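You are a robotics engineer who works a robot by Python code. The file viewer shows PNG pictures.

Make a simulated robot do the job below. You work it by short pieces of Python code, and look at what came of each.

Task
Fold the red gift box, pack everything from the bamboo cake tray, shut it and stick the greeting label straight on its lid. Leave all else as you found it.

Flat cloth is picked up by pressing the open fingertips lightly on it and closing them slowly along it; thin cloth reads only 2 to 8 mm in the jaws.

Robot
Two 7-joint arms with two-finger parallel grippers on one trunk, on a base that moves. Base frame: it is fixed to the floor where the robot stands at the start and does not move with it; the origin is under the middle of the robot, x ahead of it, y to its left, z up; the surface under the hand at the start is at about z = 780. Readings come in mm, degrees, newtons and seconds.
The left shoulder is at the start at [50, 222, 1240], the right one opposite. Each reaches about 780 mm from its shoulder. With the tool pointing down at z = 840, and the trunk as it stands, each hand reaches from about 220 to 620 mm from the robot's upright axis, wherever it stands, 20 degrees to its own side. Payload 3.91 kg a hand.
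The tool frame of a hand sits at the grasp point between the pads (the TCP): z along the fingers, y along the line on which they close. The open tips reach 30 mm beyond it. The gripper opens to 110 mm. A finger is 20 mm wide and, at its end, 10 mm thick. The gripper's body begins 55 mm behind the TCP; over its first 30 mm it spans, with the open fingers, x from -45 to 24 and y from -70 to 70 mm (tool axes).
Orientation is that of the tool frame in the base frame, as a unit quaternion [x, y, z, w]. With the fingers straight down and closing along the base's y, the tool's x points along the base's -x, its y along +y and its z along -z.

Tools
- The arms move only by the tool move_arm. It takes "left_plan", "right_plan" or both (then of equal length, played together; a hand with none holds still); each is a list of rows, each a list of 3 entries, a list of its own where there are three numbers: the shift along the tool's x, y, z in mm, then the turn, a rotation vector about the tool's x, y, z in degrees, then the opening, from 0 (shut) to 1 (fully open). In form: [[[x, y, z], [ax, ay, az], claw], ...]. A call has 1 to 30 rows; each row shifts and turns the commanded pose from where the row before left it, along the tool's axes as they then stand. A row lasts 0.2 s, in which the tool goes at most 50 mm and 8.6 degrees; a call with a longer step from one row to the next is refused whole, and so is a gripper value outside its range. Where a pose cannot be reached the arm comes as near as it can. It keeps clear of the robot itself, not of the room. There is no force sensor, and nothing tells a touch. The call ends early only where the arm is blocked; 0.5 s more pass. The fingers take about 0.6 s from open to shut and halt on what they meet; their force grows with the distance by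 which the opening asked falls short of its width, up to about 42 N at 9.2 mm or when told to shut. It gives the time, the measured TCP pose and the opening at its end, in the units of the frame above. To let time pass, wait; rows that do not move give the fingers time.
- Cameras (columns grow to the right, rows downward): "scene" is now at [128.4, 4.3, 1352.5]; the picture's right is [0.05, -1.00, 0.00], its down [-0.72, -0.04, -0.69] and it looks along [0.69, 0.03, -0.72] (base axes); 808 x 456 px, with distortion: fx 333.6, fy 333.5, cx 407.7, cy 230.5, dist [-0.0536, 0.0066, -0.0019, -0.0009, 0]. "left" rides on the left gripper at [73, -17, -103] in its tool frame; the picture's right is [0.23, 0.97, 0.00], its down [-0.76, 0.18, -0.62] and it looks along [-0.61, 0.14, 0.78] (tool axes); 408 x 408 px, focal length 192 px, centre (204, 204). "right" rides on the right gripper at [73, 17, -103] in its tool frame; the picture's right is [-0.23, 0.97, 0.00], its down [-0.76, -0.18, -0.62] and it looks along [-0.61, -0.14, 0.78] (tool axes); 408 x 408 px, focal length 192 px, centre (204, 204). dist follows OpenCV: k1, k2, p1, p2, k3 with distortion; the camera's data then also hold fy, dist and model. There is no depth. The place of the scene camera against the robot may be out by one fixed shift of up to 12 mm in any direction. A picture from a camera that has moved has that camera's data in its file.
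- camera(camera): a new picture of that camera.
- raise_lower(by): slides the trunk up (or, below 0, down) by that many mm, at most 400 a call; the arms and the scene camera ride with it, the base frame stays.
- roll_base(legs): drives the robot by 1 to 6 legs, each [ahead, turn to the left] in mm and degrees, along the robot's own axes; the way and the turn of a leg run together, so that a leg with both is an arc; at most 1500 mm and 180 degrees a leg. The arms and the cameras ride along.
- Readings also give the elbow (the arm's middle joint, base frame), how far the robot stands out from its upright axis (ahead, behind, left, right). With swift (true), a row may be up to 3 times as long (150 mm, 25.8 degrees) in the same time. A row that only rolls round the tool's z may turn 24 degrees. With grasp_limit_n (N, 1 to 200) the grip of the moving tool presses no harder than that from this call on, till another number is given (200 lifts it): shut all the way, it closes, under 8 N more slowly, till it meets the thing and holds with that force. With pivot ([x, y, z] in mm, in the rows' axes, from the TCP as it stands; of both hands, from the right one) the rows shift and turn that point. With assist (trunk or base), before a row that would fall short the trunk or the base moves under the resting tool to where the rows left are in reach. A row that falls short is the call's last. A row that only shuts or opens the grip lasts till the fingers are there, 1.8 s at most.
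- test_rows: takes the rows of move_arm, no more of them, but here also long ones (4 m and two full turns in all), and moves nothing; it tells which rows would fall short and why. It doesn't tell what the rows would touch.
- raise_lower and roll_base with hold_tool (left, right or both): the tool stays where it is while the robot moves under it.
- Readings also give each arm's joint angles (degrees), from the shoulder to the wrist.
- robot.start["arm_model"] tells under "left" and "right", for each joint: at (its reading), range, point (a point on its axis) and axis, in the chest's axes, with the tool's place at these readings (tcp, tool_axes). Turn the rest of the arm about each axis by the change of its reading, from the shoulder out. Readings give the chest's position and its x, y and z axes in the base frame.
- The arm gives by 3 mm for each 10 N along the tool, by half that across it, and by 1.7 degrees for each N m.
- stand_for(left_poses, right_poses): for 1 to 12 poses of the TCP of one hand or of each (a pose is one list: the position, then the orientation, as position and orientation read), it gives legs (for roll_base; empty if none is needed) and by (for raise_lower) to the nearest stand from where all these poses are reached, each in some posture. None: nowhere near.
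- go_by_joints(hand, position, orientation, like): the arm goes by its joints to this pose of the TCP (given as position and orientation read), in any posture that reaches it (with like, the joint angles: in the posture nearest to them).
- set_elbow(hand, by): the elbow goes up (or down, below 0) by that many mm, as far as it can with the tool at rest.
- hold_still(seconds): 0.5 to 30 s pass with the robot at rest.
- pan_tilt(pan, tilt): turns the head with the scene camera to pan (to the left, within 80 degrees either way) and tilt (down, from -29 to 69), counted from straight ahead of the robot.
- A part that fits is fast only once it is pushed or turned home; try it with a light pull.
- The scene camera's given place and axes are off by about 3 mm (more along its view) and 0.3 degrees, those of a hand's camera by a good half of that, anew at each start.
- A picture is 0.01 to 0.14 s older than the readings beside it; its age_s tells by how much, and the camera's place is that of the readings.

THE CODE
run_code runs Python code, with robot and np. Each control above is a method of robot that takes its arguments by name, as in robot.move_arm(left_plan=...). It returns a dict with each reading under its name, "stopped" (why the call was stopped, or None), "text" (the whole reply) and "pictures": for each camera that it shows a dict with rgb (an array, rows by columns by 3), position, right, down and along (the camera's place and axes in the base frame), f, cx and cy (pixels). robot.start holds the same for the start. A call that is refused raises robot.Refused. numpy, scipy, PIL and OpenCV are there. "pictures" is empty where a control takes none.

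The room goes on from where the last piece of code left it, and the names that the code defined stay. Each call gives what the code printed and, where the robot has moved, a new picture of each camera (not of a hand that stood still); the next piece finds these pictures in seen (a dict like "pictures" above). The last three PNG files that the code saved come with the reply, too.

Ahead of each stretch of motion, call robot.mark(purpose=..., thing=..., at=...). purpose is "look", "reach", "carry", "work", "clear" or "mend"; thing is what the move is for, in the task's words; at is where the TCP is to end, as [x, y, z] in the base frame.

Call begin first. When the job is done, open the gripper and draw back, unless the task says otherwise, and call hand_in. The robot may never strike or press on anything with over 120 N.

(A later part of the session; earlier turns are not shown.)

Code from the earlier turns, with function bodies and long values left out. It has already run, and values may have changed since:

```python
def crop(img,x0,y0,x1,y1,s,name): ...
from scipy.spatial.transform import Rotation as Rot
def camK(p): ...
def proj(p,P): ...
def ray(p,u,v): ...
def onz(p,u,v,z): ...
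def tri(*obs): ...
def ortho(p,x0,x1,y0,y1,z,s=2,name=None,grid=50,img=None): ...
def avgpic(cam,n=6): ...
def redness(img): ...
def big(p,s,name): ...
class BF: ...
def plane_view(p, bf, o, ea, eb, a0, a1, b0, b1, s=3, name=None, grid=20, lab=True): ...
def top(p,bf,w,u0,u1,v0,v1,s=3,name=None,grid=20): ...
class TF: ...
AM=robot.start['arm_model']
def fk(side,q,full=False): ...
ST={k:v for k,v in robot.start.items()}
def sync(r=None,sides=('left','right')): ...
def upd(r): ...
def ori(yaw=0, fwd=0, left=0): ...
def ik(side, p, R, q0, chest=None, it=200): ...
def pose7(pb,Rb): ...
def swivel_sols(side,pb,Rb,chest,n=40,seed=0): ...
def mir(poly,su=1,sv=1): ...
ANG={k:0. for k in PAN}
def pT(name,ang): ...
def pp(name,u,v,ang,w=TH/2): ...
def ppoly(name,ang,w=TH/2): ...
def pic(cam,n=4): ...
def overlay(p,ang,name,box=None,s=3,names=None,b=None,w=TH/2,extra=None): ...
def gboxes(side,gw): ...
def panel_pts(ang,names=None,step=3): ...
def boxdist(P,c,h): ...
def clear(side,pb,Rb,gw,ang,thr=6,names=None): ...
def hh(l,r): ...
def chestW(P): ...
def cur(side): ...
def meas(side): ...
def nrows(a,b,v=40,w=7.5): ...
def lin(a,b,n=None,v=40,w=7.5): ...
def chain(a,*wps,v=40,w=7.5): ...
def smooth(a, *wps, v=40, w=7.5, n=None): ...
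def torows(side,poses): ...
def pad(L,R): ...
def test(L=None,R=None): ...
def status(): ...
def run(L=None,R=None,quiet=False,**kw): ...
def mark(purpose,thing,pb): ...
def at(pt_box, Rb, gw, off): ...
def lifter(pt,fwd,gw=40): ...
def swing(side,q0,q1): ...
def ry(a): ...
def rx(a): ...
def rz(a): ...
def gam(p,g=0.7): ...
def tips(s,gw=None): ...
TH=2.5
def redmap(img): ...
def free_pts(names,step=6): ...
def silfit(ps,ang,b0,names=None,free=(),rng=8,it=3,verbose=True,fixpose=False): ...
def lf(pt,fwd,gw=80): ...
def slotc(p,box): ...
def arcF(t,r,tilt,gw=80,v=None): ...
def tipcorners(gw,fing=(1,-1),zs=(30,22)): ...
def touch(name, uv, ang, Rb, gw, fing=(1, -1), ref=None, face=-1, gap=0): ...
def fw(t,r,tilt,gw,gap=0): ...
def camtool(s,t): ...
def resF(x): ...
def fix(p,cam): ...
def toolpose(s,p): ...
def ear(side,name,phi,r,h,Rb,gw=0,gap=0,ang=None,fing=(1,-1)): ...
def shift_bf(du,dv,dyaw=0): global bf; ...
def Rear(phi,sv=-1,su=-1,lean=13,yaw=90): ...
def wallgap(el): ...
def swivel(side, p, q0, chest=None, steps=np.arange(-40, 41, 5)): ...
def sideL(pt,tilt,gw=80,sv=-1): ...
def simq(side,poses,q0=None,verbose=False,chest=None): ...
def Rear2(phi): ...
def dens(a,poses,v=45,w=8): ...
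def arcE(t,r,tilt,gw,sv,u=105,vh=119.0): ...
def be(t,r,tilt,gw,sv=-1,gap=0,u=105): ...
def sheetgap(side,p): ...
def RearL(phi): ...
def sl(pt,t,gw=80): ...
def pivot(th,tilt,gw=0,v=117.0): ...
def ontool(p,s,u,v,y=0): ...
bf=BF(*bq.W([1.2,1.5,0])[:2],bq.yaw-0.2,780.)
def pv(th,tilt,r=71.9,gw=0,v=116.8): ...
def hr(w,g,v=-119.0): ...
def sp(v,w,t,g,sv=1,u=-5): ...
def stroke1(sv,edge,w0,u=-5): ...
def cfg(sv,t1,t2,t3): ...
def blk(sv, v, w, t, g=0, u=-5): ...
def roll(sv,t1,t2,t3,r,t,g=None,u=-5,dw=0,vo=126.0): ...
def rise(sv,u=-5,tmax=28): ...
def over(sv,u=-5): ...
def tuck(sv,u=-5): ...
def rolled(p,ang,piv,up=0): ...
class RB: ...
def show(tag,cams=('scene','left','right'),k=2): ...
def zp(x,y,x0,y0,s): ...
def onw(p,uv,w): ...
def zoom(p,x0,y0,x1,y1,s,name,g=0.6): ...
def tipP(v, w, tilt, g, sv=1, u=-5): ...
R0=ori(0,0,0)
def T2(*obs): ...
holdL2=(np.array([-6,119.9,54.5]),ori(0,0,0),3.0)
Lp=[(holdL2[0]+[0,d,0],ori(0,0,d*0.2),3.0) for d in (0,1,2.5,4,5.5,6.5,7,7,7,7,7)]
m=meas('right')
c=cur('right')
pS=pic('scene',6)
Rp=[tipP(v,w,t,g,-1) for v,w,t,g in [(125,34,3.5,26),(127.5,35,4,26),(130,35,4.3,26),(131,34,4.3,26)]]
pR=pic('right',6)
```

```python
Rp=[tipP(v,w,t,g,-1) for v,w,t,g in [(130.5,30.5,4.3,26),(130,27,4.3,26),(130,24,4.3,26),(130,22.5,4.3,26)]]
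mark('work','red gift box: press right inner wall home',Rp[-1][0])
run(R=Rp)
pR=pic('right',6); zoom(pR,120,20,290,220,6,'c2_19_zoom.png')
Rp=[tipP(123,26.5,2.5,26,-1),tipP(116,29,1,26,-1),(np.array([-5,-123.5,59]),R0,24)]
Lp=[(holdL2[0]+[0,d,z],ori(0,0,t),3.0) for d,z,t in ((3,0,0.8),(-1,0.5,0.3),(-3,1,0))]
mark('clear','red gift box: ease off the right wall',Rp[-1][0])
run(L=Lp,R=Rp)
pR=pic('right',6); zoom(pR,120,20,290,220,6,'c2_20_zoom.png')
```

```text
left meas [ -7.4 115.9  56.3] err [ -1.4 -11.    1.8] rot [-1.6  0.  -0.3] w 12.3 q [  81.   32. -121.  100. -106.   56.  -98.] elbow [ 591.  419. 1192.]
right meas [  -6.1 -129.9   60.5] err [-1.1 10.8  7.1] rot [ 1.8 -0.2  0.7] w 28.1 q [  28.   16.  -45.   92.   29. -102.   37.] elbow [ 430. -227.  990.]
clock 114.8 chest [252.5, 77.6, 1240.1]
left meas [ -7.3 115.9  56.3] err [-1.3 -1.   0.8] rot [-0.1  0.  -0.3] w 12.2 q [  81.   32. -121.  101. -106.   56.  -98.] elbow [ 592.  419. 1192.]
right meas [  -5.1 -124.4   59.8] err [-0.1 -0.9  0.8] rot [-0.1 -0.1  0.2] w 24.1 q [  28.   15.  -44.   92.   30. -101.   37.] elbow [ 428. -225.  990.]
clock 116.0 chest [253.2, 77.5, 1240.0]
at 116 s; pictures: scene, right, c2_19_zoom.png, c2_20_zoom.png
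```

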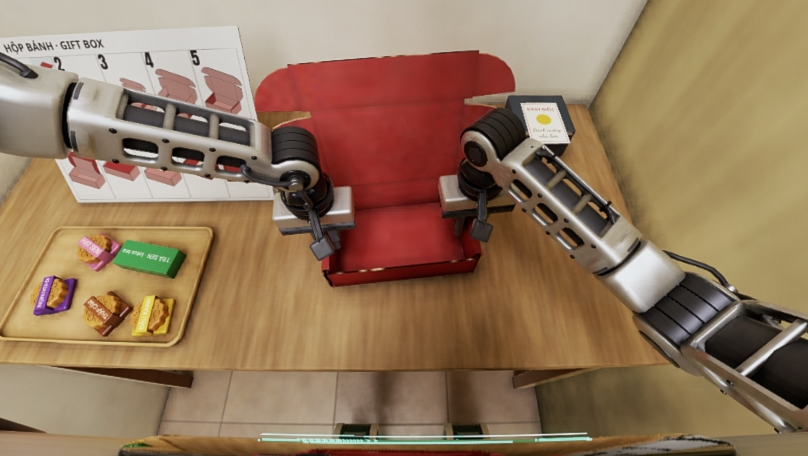

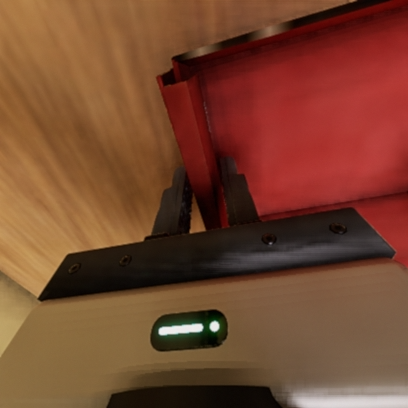

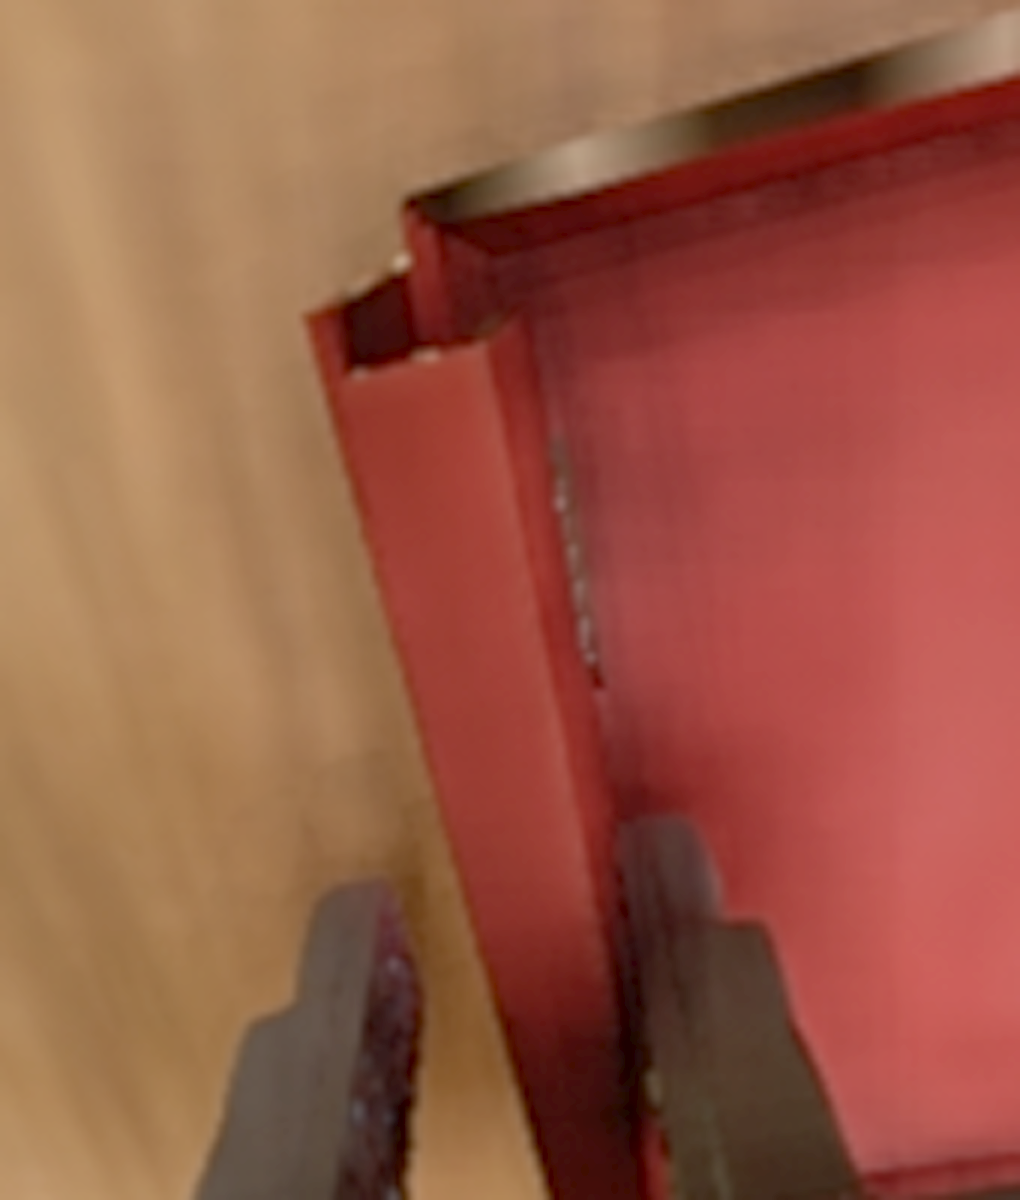

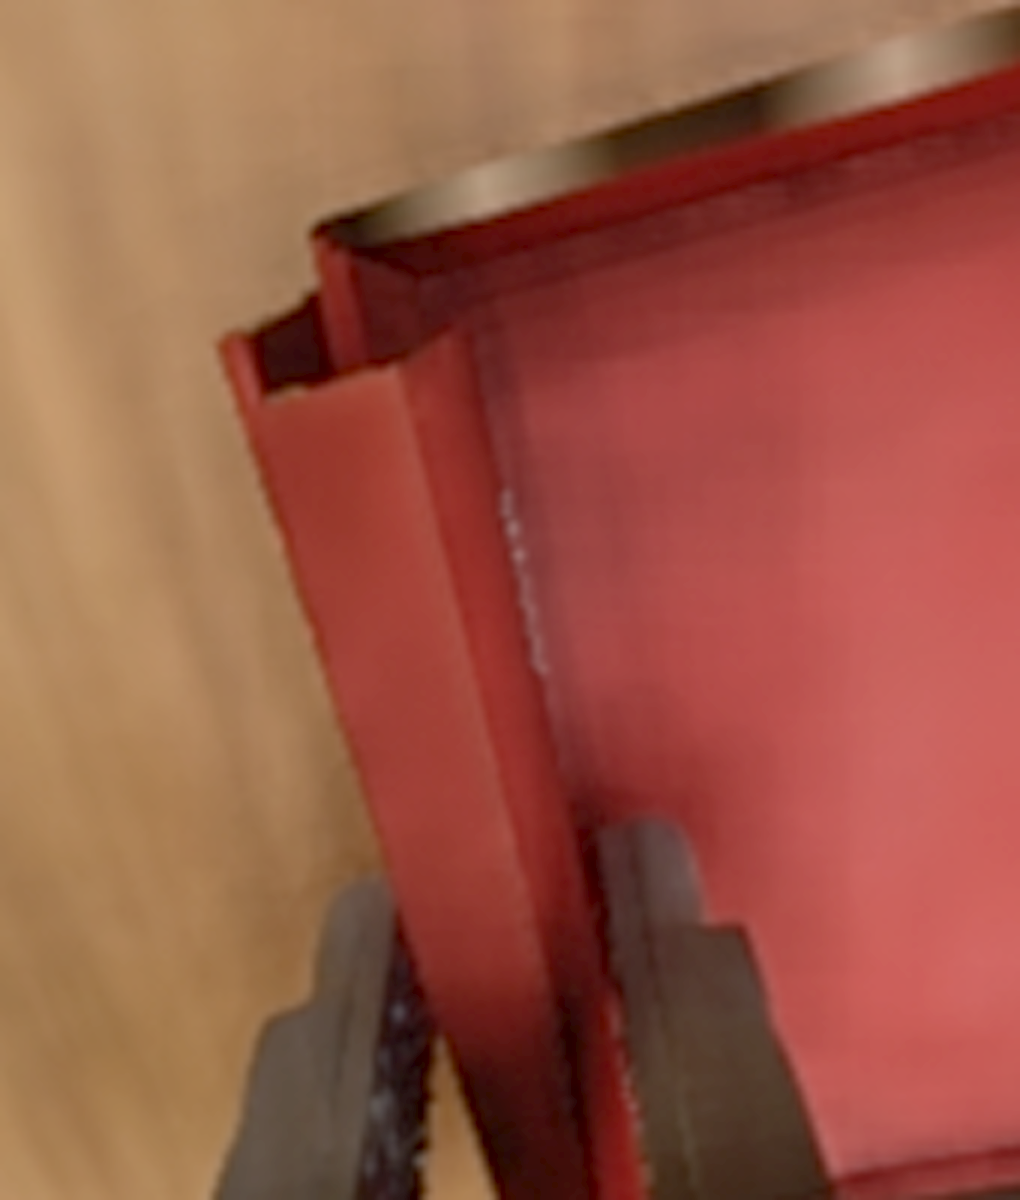

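```python
for nm,(x,y),ws in [('spine in',(400,365),[71]),('spine out',(262,402),[71]),('outer corner',(220,345),[70]),('front top corner',(312,232),[67]),('tab',(505,492),[1,3]),('tab',(543,668),[1,3]),('spine in far',(598,1180),[71])]:
    print(nm,[onw(pR,zp(x,y,120,20,6),w).round(1) for w in ws])
pS=pic('scene',10)
W0=BF(0,0,0,780.)
top(pS,W0,40,470,780,410,770,3,'c2_21_tray.png',20);
zoom(pS,10,210,230,360,6,'c2_21_trayz.png',0.9)
```

```text
spine in [array([ -73.1, -119. ,   71. ])]
spine out [array([ -73.1, -128.9,   71. ])]
outer corner [array([ -76.9, -130.7,   70. ])]
front top corner [array([ -81.3, -123. ,   67. ])]
tab [array([ -51.2, -117. ,    1. ]), array([ -51.6, -116.9,    3. ])]
tab [array([ -28.7, -116.8,    1. ]), array([ -29.4, -116.7,    3. ])]
spine in far [array([   3.6, -119. ,   71. ])]
at 116 s; pictures: c2_21_tray.png, c2_21_trayz.png
```

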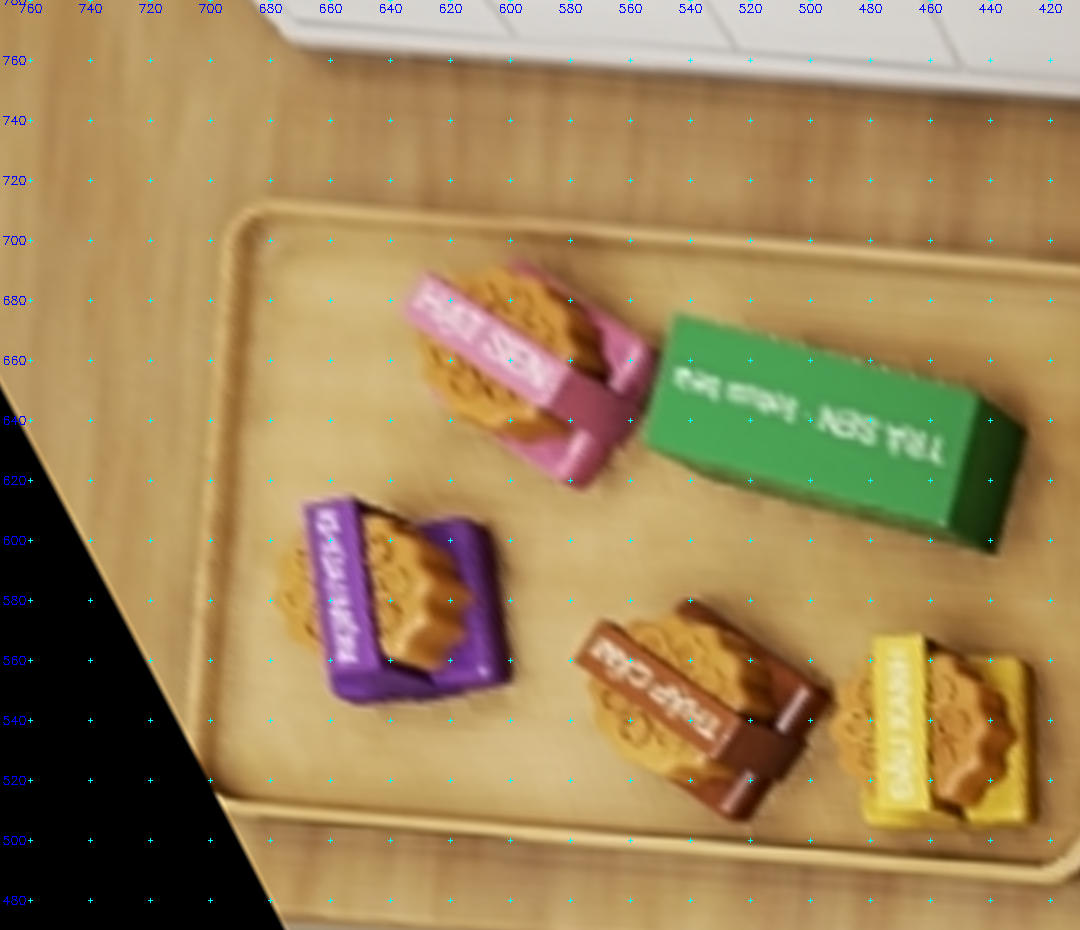

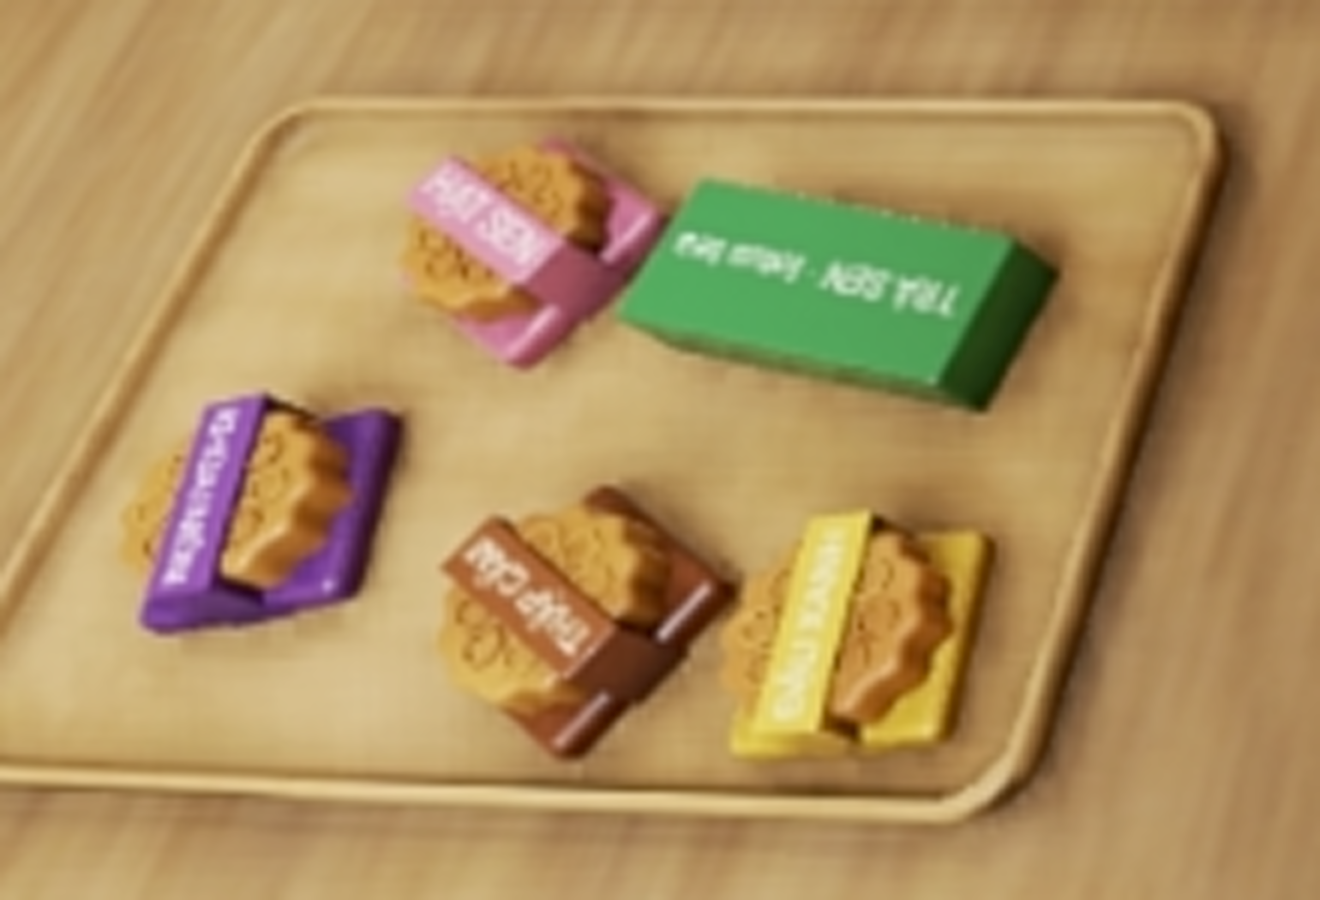

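```python
p0=fix(robot.start['pictures']['scene'],'scene')
print(p0['position'],pS['position'])
top(p0,W0,32,470,740,400,720,3,'c2_22_tray0.png',20);
top(pS,W0,32,470,740,400,720,3,'c2_22_tray1.png',20);
print([ (j['range']) for j in robot.start['arm_model']['left']['joints']] if 'joints' in robot.start['arm_model']['left'] else robot.start['arm_model']['left'].keys())
```

```text
[ 132.4    9.7 1338. ] [ 369.4   73.8 1317.9]
dict_keys(['at', 'range', 'point', 'axis', 'slides', 'tcp', 'tool_axes'])
at 116 s; pictures: c2_22_tray0.png, c2_22_tray1.png
```

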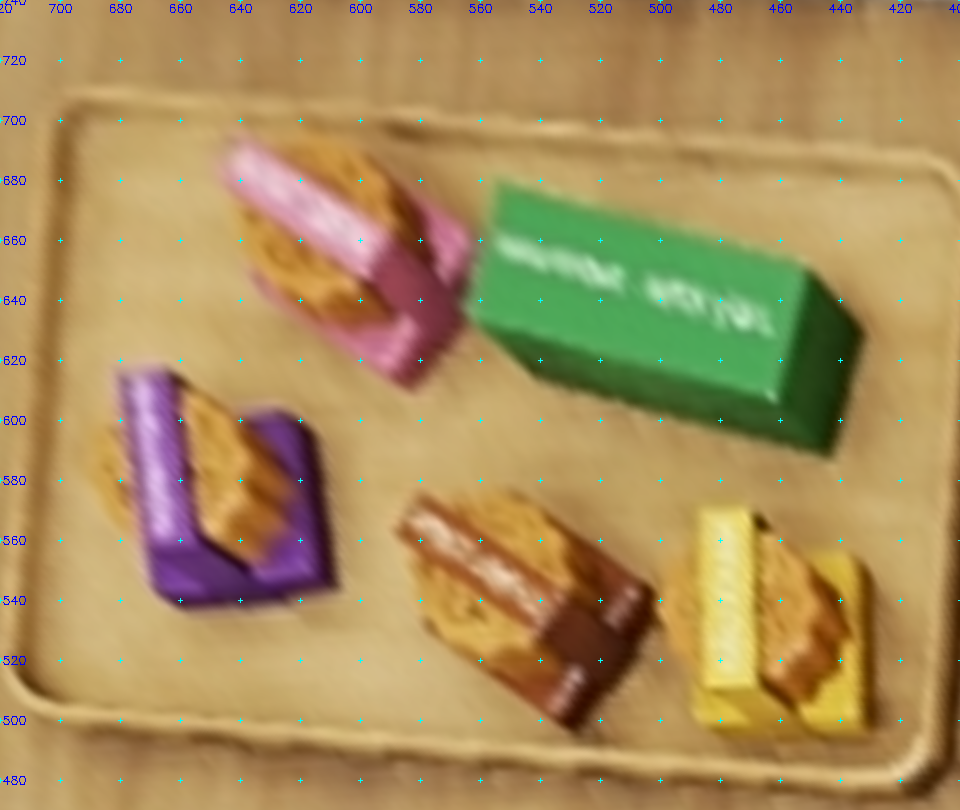

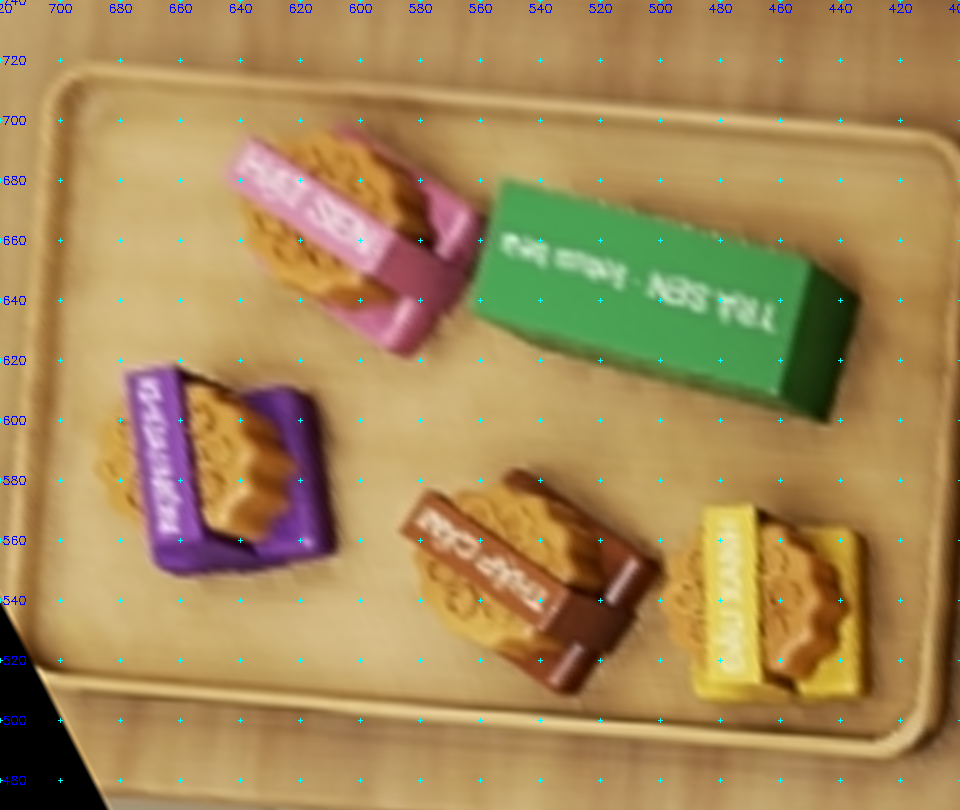

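```python
shift_bf(0.5,-4.4,0)
ANG.update(front=86,feR=90,beR=90,sideR=90,spineR=90,innerR=90,back=86)
print(AM['left']['range'],AM['right']['range'])
for s in ('left','right'):
    t,T,pts,axs=fk(s,np.array(ST[s+'_joint angles']),True); print(s,np.round(pts),np.round(t), np.linalg.norm(pts[3]-pts[1]),np.linalg.norm(pts[5]-pts[3]),np.linalg.norm(t-pts[5]))
```

```text
[[-66.0, 170.0], [-23.0, 147.0], [-147.0, 147.0], [2.0, 144.0], [-164.0, 164.0], [-115.0, 115.0], [-172.0, 172.0]] [[-66.0, 170.0], [-23.0, 147.0], [-147.0, 147.0], [2.0, 144.0], [-164.0, 164.0], [-115.0, 115.0], [-172.0, 172.0]]
left [[  50.  158.    0.]
 [  50.  222.    0.]
 [ 125.  270.  -12.]
 [ 306.  367.  -51.]
 [ 343.  300. -106.]
 [ 384.  142. -214.]
 [ 384.  141. -269.]] [ 384.  141. -404.] 298.2419676566521 288.62837891235404 190.0000699796213
right [[  50. -158.    0.]
 [  50. -222.    0.]
 [  90. -246.  -76.]
 [ 198. -288. -250.]
 [ 273. -230. -249.]
 [ 412.  -97. -211.]
 [ 412.  -98. -266.]] [ 412.  -98. -401.] 298.26148144175295 288.7085660469489 190.00018364547768
at 116 s; pictures: none, as the robot has not moved
```

```python
def onp(panel,A,P,Rf,g,off=(0,0,0)):
    Rp,t=pT(panel,A); Rb=Rot.from_matrix(Rp)*Rf
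    return at(Rp@np.array(P,float)+t,Rb,g,off)
def axesR(x,z):
    z=np.array(z,float); z/=np.linalg.norm(z); x=np.array(x,float); x=x-(x@z)*z; x/=np.linalg.norm(x)
    return Rot.from_matrix(np.array([x,np.cross(z,x),z]).T)
def sidepinch(sv,A,g,f=47,vt=110):
    return onp('tuck',A,[300+f,sv*vt,TH/2],axesR([1,0,0],[0,-sv,0]),g,[0,0,30])
def earpinch(sv,A,g,beta=45,n=61,a=10):
    b=np.radians(beta); av=np.array([-np.cos(b),0,np.sin(b)]); nv=np.array([np.sin(b),0,np.cos(b)])
    return onp('tuck',A,np.array([300,sv*120.5,TH/2])+n*nv+a*av,axesR(nv,av),g,[0,0,30])
def flatpt(panel,A,P): Rp,t=pT(panel,A); return Rp@np.array(P,float)+t
def AA(**k): return dict(ANG,**k)
def LAM(lam,tau,back=88,**k): return AA(back=back,lid=180-lam-back,tuck=tau,**k)
def armrep(side,poses,q0,chest=None,tag=''):
    q=np.array(q0,float); Q=[];E=[];G=[]
    for p in poses:
        q,ep,er,el=ik(side,bf.W(p[0]),bf.R*p[1],q,chest); Q.append(q.copy()); E.append(ep+er*3)
        wr=bf.W(p[0]+p[1].apply([0,0,-190])); G.append(min(wallgap(el),wallgap(wr)+10) if side=='right' else sheetgap(side,p))
    Q=np.array(Q); print(tag,side,'err',round(max(E),1),'gap',round(min(G)),'qmin',Q.min(0).round().astype(int),'qmax',Q.max(0).round().astype(int),'end',Q[-1].round().astype(int),'el',el.round())
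    return q
qL=np.array(ST['left_joint angles']); qR=np.array(ST['right_joint angles'])
for sv,side,q0 in((-1,'right',qR),(1,'left',qL)):
    c=cur(side); up=(c[0]+[0,0,55],c[1],24)
    P0=sidepinch(sv,AA(),30); pre=(P0[0]+[0,0,45],P0[1],30); mid=(np.array([10,sv*170,230.]),ori(0,0,-sv*45),30)
    q=armrep(side,chain(c,up,mid,pre,P0),q0,tag='to side pinch')
    q=armrep(side,[sidepinch(sv,AA(tuck=t),0) for t in list(range(0,149,12))+list(range(148,39,-12))],q,tag='overfold')
    print(clear(side,*sidepinch(sv,AA(tuck=148),2.5),AA(tuck=148),6))
    E0=earpinch(sv,AA(tuck=40),0)
    q=armrep(side,chain(c,up,E0),q0,tag='to ear pinch')
    q=armrep(side,[earpinch(sv,LAM(l,t),0) for l,t in [(85,40),(70,35),(55,28),(40,20),(25,10),(16,6),(14,12),(14,19)]],q,tag='lower')
    e=earpinch(sv,LAM(14,19),0); print(e[0].round(),e[1].apply([0,0,1]).round(2),e[1].apply([1,0,0]).round(2))
```

```text
to side pinch right err 0.0 gap 83 qmin [  28    6  -43   59   31 -115   27] qmax [  42   19    6  102   94 -104  112] end [  40    6    6   59   93 -104  104] el [ 485. -197. 1024.]
overfold right err 0.1 gap 111 qmin [  28    5    6   54   90 -106  -57] qmax [  40    6    9   71   94 -104  104] end [  32    5    8   69   94 -105   67] el [ 457. -192. 1001.]
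[('tuck', 'f+1', -0.0), ('tuck', 'f-1', -0.0), ('dustR', 'F-1', 4.6), ('teR', 'f+1', -0.0), ('teR', 'F+1', -0.0), ('teR', 'f-1', -0.0), ('teR', 'F-1', -0.0)]
to ear pinch right err 0.0 gap 93 qmin [  29   15  -59   86   31 -115   38] qmax [  66   20  -42   98   72 -106   52] end [  66   20  -59   86   72 -115   52] el [ 542. -255. 1134.]
lower right err 0.1 gap -13 qmin [  25   26  -95  103  -29 -111   59] qmax [ 62  44 -59 138  68 -81  92] end [ 25  43 -95 127 -29 -81  92] el [ 366. -345. 1031.]
[-126. -120.   73.] [ 0.77  0.   -0.64] [-0.64  0.   -0.77]
to side pinch left err 0.1 gap 74 qmin [  70   34 -120   80 -104   45 -153] qmax [ 90  71 -97 114   8  62 -98] end [  70   56  -98   80    8   61 -115] el [ 511.  516. 1176.]
overfold left err 223.2 gap 68 qmin [   7   -2  -98   80  -96   57 -172] qmax [  70   61   29  104    8  112 -107] end [  24   -2   29   87  -96  112 -107] el [457. 284. 975.]
[('tuck', 'f+1', -0.0), ('tuck', 'f-1', -0.0), ('dustL', 'F+1', 4.6), ('teL', 'f+1', -0.0), ('teL', 'F+1', -0.0), ('teL', 'f-1', -0.0), ('teL', 'F-1', -0.0)]
to ear pinch left err 0.0 gap 143 qmin [  84   34 -120   98 -104   59 -115] qmax [ 101   37 -109  107  -74   81  -98] end [ 101   36 -109   98  -74   81 -115] el [ 581.  435. 1283.]
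lower left err 36.0 gap 205 qmin [  72    5 -143  113 -161   71 -103] qmax [ 104   41 -112  142  -85  108  -26] end [  72    5 -143  127 -161  108  -26] el [ 600.  288. 1133.]
[-126.  120.   73.] [ 0.77  0.   -0.64] [-0.64  0.   -0.77]
at 116 s; pictures: none, as the robot has not moved
```

```python
ch0=np.array(ST['chest position']); hd=ST['robot x, y, heading'][2]; fw=np.array([np.cos(np.radians(hd)),np.sin(np.radians(hd)),0])
for back in (0,50,100,150):
  for beta,n in ((45,61),(52,66)):
    ch=(ch0-fw*back,hd)
    c=cur('left'); up=(c[0]+[0,0,55],c[1],24); E0=earpinch(1,LAM(55,28),0,beta,n)
    q=np.array(qL,float)
    for p in chain(c,up,E0): q=ik('left',bf.W(p[0]),bf.R*p[1],q,ch)[0]
    q=armrep('left',[earpinch(1,LAM(l,t),0,beta,n) for l,t in [(55,28),(48,24),(40,20),(32,15),(25,10),(20,8),(16,6),(14,9),(14,12),(14,15),(14,19)]],q,ch,tag=f'back {back} beta {beta}')
```

```text
back 0 beta 45 left err 37.6 gap 243 qmin [  71    7 -142  127 -162   76  -67] qmax [  98   39 -119  142 -122  109  -28] end [  71    7 -142  127 -162  109  -28] el [ 598.  294. 1130.]
back 0 beta 52 left err 15.9 gap 251 qmin [  73   10 -144  130 -164   73  -74] qmax [  99   40 -117  142 -112  102  -28] end [  73   10 -144  130 -164  102  -28] el [ 602.  313. 1140.]
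back 50 beta 45 left err 21.9 gap 243 qmin [  78    7 -147  123 -162   71  -76] qmax [ 100   38 -119  135 -118   97  -26] end [  79    7 -147  123 -162   97  -26] el [ 561.  299. 1168.]
back 50 beta 52 left err 8.9 gap 251 qmin [  77   10 -147  126 -161   70  -83] qmax [ 101   39 -117  134 -107   91  -28] end [  82   10 -147  126 -161   91  -28] el [ 564.  316. 1183.]
back 100 beta 45 left err 17.0 gap 243 qmin [  81   10 -146  118 -162   67  -85] qmax [ 100   36 -119  126 -113   88  -31] end [  83   10 -146  118 -162   88  -31] el [ 515.  318. 1190.]
back 100 beta 52 left err 0.0 gap 251 qmin [  79   14 -146  115 -163   67  -92] qmax [ 100   37 -116  125 -103   81  -33] end [  86   14 -146  121 -163   81  -33] el [ 515.  340. 1201.]
back 150 beta 45 left err 10.6 gap 243 qmin [  80   12 -145  107 -163   63  -94] qmax [ 100   33 -118  117 -108   78  -35] end [  86   12 -145  111 -163   78  -35] el [ 466.  335. 1202.]
back 150 beta 52 left err 0.0 gap 251 qmin [  80   21 -138  103 -163   63 -101] qmax [  99   34 -115  116  -98   74  -45] end [  83   21 -138  114 -163   74  -45] el [ 457.  379. 1193.]
at 116 s; pictures: none, as the robot has not moved
```

```python
for back in (0,60,120):
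    ch=(ch0-fw*back,hd)
    for (l,t) in [(85,40),(40,20),(14,19)]:
        e=earpinch(-1,LAM(l,t),0,48,63)
        res=swivel('right',e,[40,20,-60,110,20,-100,50],ch)
        ok=[(r[0].round().astype(int).tolist(),r[1].round().astype(int).tolist(),int(wallgap(r[1]))) for r in res if r[2]<1]
        print(back,(l,t),len(ok)); 
        for o in ok[::max(1,len(ok)//4)]: print('    ',o)
c=cur('right'); up=(c[0]+[0,0,75],c[1],24)
test(R=[up,earpinch(-1,LAM(40,20),0,48,63),earpinch(-1,LAM(25,10),0,48,63),earpinch(-1,LAM(14,19),0,48,63)]);
c=cur('left'); up=(c[0]+[0,0,75],c[1],24)
test(L=[up,earpinch(1,LAM(40,20),0,48,63),earpinch(1,LAM(25,10),0,48,63),earpinch(1,LAM(14,19),0,48,63)]);
```

```text
0 (85, 40) 39
     ([62, 25, -58, 101, 69, -113, 59], [524, -277, 1118], 69)
     ([79, 30, -80, 101, 84, -97, 63], [535, -303, 1191], 44)
     ([97, 30, -103, 101, 97, -81, 63], [539, -302, 1268], 46)
     ([114, 23, -125, 101, 112, -65, 58], [536, -272, 1342], 75)
     ([126, 12, -143, 101, 131, -50, 48], [527, -219, 1400], 127)
0 (40, 20) 71
     ([-15, -22, -18, 137, -27, -103, -10], [241, -26, 971], 295)
     ([3, 14, -35, 137, 2, -112, 32], [309, -210, 949], 117)
     ([33, 37, -65, 137, 27, -103, 70], [412, -326, 1037], 11)
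     ([74, 40, -105, 137, 40, -84, 97], [498, -344, 1168], 0)
     ([109, 19, -141, 137, 44, -58, 126], [551, -257, 1321], 91)
0 (14, 19) 71
     ([-45, -22, -10, 128, -8, -39, -20], [115, -18, 1033], 293)
     ([-34, 11, -28, 128, -28, -51, 29], [133, -183, 985], 129)
     ([-5, 38, -61, 128, -30, -70, 68], [259, -317, 995], 7)
     ([35, 42, -104, 128, -22, -84, 97], [399, -344, 1047], -8)
     ([69, 23, -142, 128, -6, -93, 131], [531, -273, 1127], 74)
60 (85, 40) 40
     ([62, 17, -52, 84, 60, -115, 46], [479, -238, 1116], 104)
     ([78, 24, -77, 84, 81, -99, 52], [489, -270, 1186], 73)
     ([96, 24, -103, 84, 99, -82, 52], [493, -271, 1263], 72)
     ([112, 17, -127, 84, 119, -66, 46], [491, -240, 1335], 104)
60 (40, 20) 69
     ([-2, -21, -13, 126, -23, -105, -9], [245, -33, 964], 289)
     ([13, 14, -33, 126, 9, -109, 32], [301, -211, 960], 116)
     ([42, 37, -66, 126, 34, -96, 67], [383, -323, 1062], 11)
     ([82, 39, -108, 126, 48, -74, 91], [450, -335, 1200], 5)
     ([115, 17, -145, 126, 51, -45, 118], [487, -240, 1345], 103)
60 (14, 19) 68
     ([-31, -21, -8, 122, -11, -46, -16], [110, -22, 993], 288)
     ([-18, 15, -31, 122, -21, -58, 33], [144, -202, 959], 111)
     ([12, 39, -67, 122, -19, -71, 71], [268, -320, 1004], 4)
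     ([51, 40, -111, 122, -10, -79, 103], [393, -333, 1083], 2)
120 (85, 40) 42
     ([64, 7, -42, 63, 45, -114, 30], [436, -182, 1123], 156)
     ([75, 15, -67, 63, 70, -103, 38], [444, -219, 1173], 121)
     ([89, 17, -93, 63, 92, -89, 40], [449, -230, 1234], 110)
     ([102, 13, -119, 63, 115, -75, 36], [449, -213, 1294], 127)
     ([113, 4, -143, 63, 140, -64, 27], [444, -172, 1340], 167)
120 (40, 20) 68
     ([10, -22, -7, 114, -21, -103, -9], [240, -31, 972], 290)
     ([21, 13, -31, 114, 13, -105, 30], [283, -203, 974], 123)
     ([49, 35, -67, 114, 40, -90, 61], [349, -310, 1081], 21)
     ([87, 36, -111, 114, 55, -66, 83], [403, -317, 1219], 19)
120 (14, 19) 66
     ([-18, -22, -4, 114, -11, -50, -15], [110, -21, 971], 289)
     ([-7, 13, -29, 114, -14, -59, 30], [141, -194, 948], 120)
     ([19, 36, -65, 114, -10, -67, 68], [243, -307, 1007], 16)
     ([55, 39, -106, 114, -3, -70, 99], [348, -324, 1095], 7)
     ([85, 19, -144, 114, 5, -69, 135], [439, -249, 1200], 89)
test 4 rows: every row is in reach
test 4 rows: left hand would fall short: row 4 (row 4: joint 3, 5 at its end (1 is at the shoulder); short by 15.0 mm and 6.0 degrees; the last pose is in reach with the trunk moved by -450.0 mm; with assist the robot looks for a place from which the rows are in reach)
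at 116 s; pictures: scene
```

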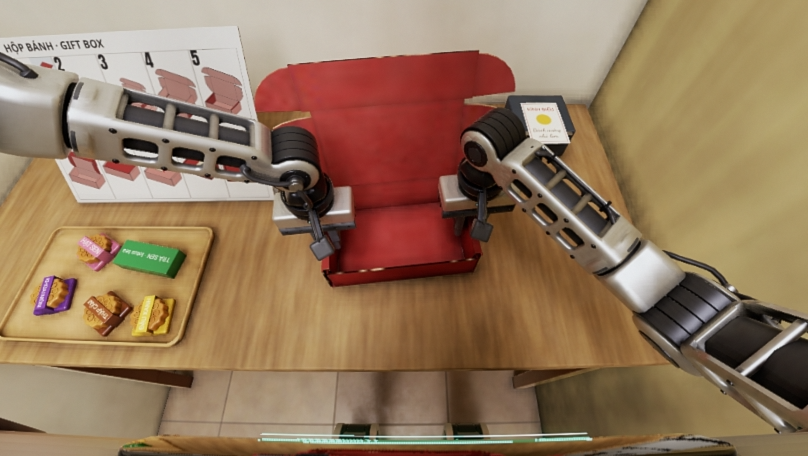

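```python
ITEM={'yellow':(541.5,477.5,0.0),'brown':(553.5,557.5,53.3),'purple':(588,665.5,9.0),'pink':(670,616.5,55.0),'tea':(645.5,508.5,75.2)}
def wpose(x,y,w,yaw,g): return (bf.B([x,y,780+w]),ori(yaw-bf.yaw,0,0),g)
def sideR_(sv,tilt,yaw): return Rot.from_euler('z',-sv*yaw,degrees=True)*ori(0,0,-sv*tilt)   # yaw>0: the hand comes from behind
def dustpush(sv,A,phi,e,tilt=78,yaw=10,s=88,gap=0):
    n='dust'+('L' if sv>0 else 'R'); A=dict(A,**{n:phi})
    return touch(n,(145+s,sv*(109+e)),A,sideR_(sv,tilt,yaw),0,gap=gap),A
A0=AA(tuck=45)
seq=[dustpush(-1,A0,ph,e,78,y) for ph,e,y in [(0,50,12),(20,50,10),(45,50,5),(70,48,0),(95,44,-4),(120,40,-6),(140,38,-6),(150,38,-6)]]
for p,A in seq: print(A['dustR'],p[0].round(),p[1].apply([0,0,1]).round(2),clear('right',*p,A,10))
wait=dustpush(-1,AA(),0,52,78,12,gap=14)[0]; print(wait[0],clear('right',*wait,AA(),15))
c=cur('right')
Rp=smooth(c,(c[0]+[0,0,52],c[1],24),(np.array([0,-185,135.]),ori(0,0,22),10),(np.array([55,-235,150.]),sideR_(-1,55,6),0),(np.array([112,-225,160.]),sideR_(-1,74,12),0),wait,v=38,w=7.5)
for p in Rp: print(p[0].round(),clear('right',*p,ANG,12))
q=armrep('right',Rp,qR,tag='to wait'); q=armrep('right',[p for p,A in seq],q,tag='dust')
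x,y,a=ITEM['yellow']; c=cur('left')
o1=(c[0],c[1],24.)
Lp=[o1,o1]+smooth(o1,(c[0]+[0,0,55],c[1],24),(np.array([-35,200,140.]),R0,50),wpose(x,y-40,130,a,80),wpose(x,y,100,a,80),v=42)
print(len(Lp),len(Rp))
for p in Lp: print(p[0].round(),clear('left',*p,ANG,12))
armrep('left',Lp,qL);
```

```text
0 [ 106. -184.  159.] [-0.2   0.96 -0.21] [('dustR', 'f+1', 0.4), ('dustR', 'f-1', 1.4)]
20 [  88. -184.  159.] [-0.17  0.96 -0.21] [('dustR', 'f+1', 0.3), ('dustR', 'f-1', 1.8)]
45 [  67. -175.  160.] [-0.09  0.97 -0.21] [('dustR', 'f+1', 0.7), ('dustR', 'f-1', 2.2)]
70 [  53. -158.  160.] [ 0.    0.98 -0.21] [('dustR', 'f+1', 0.1), ('dustR', 'f-1', 2.4)]
95 [  41. -138.  160.] [ 0.07  0.98 -0.21] [('dustR', 'f+1', 0.1), ('dustR', 'f-1', 2.0), ('teR', 'body', 3.4)]
120 [  39. -120.  161.] [ 0.1   0.97 -0.21] [('dustR', 'f+1', 0.6), ('dustR', 'f-1', 1.6), ('teR', 'body', 4.1)]
140 [  49. -110.  162.] [ 0.1   0.97 -0.21] [('dustR', 'f+1', 0.1), ('dustR', 'f-1', 1.4), ('teR', 'body', -3.2), ('teR', 'body2', 2.9)]
150 [  54. -105.  162.] [ 0.1   0.97 -0.21] [('dustR', 'f+1', 0.2), ('dustR', 'f-1', 1.0), ('teR', 'body', -6.4), ('teR', 'body2', -1.8)]
[ 119.81416769 -186.29452665  158.04680924] [('dustR', 'f+1', 14.1)]
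[  -6. -119.  101.] [('sideR', 'f-1', 5.5), ('spineR', 'f+1', 6.1), ('spineR', 'f-1', 5.5), ('innerR', 'f+1', 6.1)]
[  -5. -124.  118.] []
[  -4. -148.  127.] []
[  -1. -176.  133.] []
[   2. -193.  137.] []
[  11. -208.  141.] []
[  23. -221.  144.] []
[  37. -231.  146.] []
[  53. -235.  150.] []
[  72. -234.  154.] []
[  96. -231.  158.] []
[ 113. -224.  160.] []
[ 120. -186.  158.] []
to wait right err 35.1 gap 48 qmin [  25   11  -42   10   32 -110  -29] qmax [  62   26   -9  101   81 -102   39] end [  60   11   -9   10   81 -108  -27] el [ 543. -221. 1110.]
dust right err 96.0 gap 83 qmin [  54    7  -42    7   81 -109  -30] qmax [ 59  11  -7  10 122 -94 -28] end [ 56   7 -42   7 122 -94 -29] el [ 537. -191. 1086.]
12 13
[ -6. 121.  56.] [('feL', 'f-1', 5.9), ('feL', 'F-1', 5.9), ('beL', 'f-1', 6.6), ('beL', 'F-1', 7.6), ('sideL', 'f+1', 7.6), ('sideL', 'F+1', 7.6), ('spineL', 'F+1', 7.6), ('spineL', 'F-1', 3.9), ('innerL', 'f-1', 3.9), ('innerL', 'F-1', 3.9)]
[ -6. 121.  56.] [('feL', 'f-1', 5.9), ('feL', 'F-1', 5.9), ('beL', 'f-1', 6.6), ('beL', 'F-1', 7.6), ('sideL', 'f+1', 7.6), ('sideL', 'F+1', 7.6), ('spineL', 'F+1', 7.6), ('spineL', 'F-1', 3.9), ('innerL', 'f-1', 3.9), ('innerL', 'F-1', 3.9)]
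[ -6. 121.  98.] [('feL', 'f-1', 10.2), ('sideL', 'f+1', 7.6), ('spineL', 'f+1', 7.6), ('spineL', 'f-1', 3.9), ('innerL', 'f-1', 3.9)]
[ -9. 129. 121.] []
[-23. 168. 136.] []
[-38. 208. 140.] []
[-55. 244. 139.] []
[-74. 280. 138.] []
[-91. 316. 136.] []
[-102.  351.  133.] []
[-105.  384.  126.] []
[-104.  414.  100.] []
 left err 0.1 gap 131 qmin [  81   32 -134  100 -112   57 -148] qmax [ 100   97 -119  130 -101   66  -98] end [  98   97 -134  119 -110   59 -148] el [ 326.  593. 1223.]
at 116 s; pictures: none, as the robot has not moved
```

```python
A0=AA(tuck=35)
seq=[dustpush(-1,A0,ph,e,82,y,77) for ph,e,y in [(0,46,-8),(20,48,-8),(45,48,-8),(70,47,-8),(95,44,-8),(120,40,-8),(140,38,-8),(150,38,-8)]]
for p,A in seq: print(A['dustR'],p[0].round(),p[1].apply([0,0,1]).round(2),clear('right',*p,A,10))
wait=(seq[0][0][0]+[16,0,0],seq[0][0][1],0); print(wait[0],clear('right',*wait,AA(),20))
c=cur('right')
Rp=smooth(c,(c[0]+[0,0,52],c[1],24),(np.array([0,-185,133.]),ori(0,0,22),10),(np.array([50,-228,145.]),sideR_(-1,55,-6),0),(np.array([108,-218,150.]),sideR_(-1,78,-8),0),wait,v=38,w=7.5)
for p in Rp: print(p[0].round(),clear('right',*p,ANG,12))
q=armrep('right',Rp,qR,tag='to wait'); q=armrep('right',[p for p,A in seq],q,tag='dust')
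test(Lp,Rp);
```

```text
0 [  96. -181.  148.] [ 0.14  0.98 -0.14] [('dustR', 'f+1', -1.8), ('dustR', 'F+1', 7.2), ('dustR', 'f-1', -1.2), ('dustR', 'F-1', 9.2)]
20 [  79. -184.  148.] [ 0.14  0.98 -0.14] [('dustR', 'f+1', 0.1), ('dustR', 'f-1', 1.2)]
45 [  61. -176.  148.] [ 0.14  0.98 -0.14] [('dustR', 'f+1', 0.2), ('dustR', 'f-1', 1.6)]
70 [  49. -158.  149.] [ 0.14  0.98 -0.14] [('dustR', 'f+1', 0.5), ('dustR', 'f-1', 1.8)]
95 [  42. -138.  149.] [ 0.14  0.98 -0.14] [('dustR', 'f+1', 0.2), ('dustR', 'f-1', 1.6)]
120 [  38. -119.  150.] [ 0.14  0.98 -0.14] [('dustR', 'f+1', 0.5), ('dustR', 'f-1', 1.0)]
140 [  47. -109.  150.] [ 0.14  0.98 -0.14] [('dustR', 'f+1', 0.1), ('dustR', 'f-1', 1.0)]
150 [  53. -105.  151.] [ 0.14  0.98 -0.14] [('dustR', 'f+1', 0.1), ('dustR', 'f-1', 0.7), ('teR', 'body', 8.6), ('teR', 'body2', 7.9)]
[ 111.63783989 -180.64948156  147.53793412] [('dustR', 'f+1', 13.9), ('dustR', 'F+1', 14.7), ('dustR', 'f-1', 14.6), ('dustR', 'F-1', 16.5)]
[  -6. -119.  102.] [('sideR', 'f-1', 5.8), ('spineR', 'f+1', 6.4), ('spineR', 'f-1', 5.8), ('innerR', 'f+1', 6.4)]
[  -5. -125.  118.] []
[  -4. -151.  126.] []
[  -1. -179.  132.] []
[   3. -194.  135.] []
[  12. -207.  139.] []
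[  24. -218.  141.] []
[  37. -226.  143.] []
[  52. -228.  145.] []
[  72. -227.  147.] []
[  95. -224.  149.] []
[ 108. -218.  150.] []
[ 112. -181.  148.] []
to wait right err 0.1 gap 44 qmin [  23   12  -42   33   32 -109  -14] qmax [ 44  26   0 100  89 -96  39] end [ 42  12   0  34  89 -96 -14] el [ 490. -225. 1037.]
dust right err 0.0 gap 72 qmin [ 19   6  -1  44  88 -97 -10] qmax [ 37  13   3  73  91 -90   1] end [ 21   6  -1  69  88 -90   1] el [ 409. -189.  972.]
test 13 rows: every row is in reach
at 116 s; pictures: scene
```

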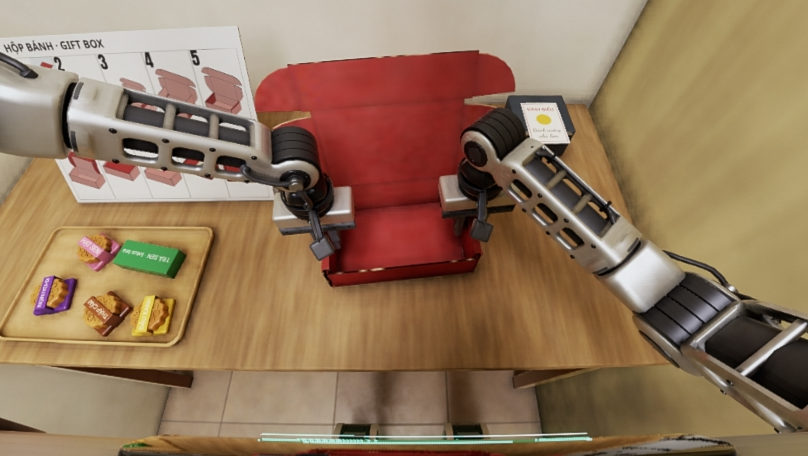

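```python
mark('reach','yellow mooncake on the bamboo cake tray',Lp[-1][0])
run(L=Lp,R=Rp[:-1],grasp_limit_n=200)
pL=pic('left',6); pS=pic('scene',6)
top(pL,W0,32.5,470,740,400,720,3,'c2_23_trayL.png',20);
zoom(pS,280,150,540,300,5,'c2_23_box.png',0.8)
```

```text
left meas [-106.8  417.1   98.9] err [-3.   2.9 -1.1] rot [0.  0.1 0. ] w 80.2 q [  87.   96. -125.  119. -110.   57. -147.] elbow [ 329.  593. 1227.]
right meas [ 107.7 -218.6  149.9] err [-0.3 -0.6 -0.1] rot [-0.2  0.2  0.4] w 0.0 q [ 44.  18.  -9.  34.  96. -96. -14.] elbow [ 488. -254. 1049.]
clock 119.5 chest [253.5, 77.9, 1240.4]
at 120 s; pictures: scene, right, left, c2_23_trayL.png, c2_23_box.png
```

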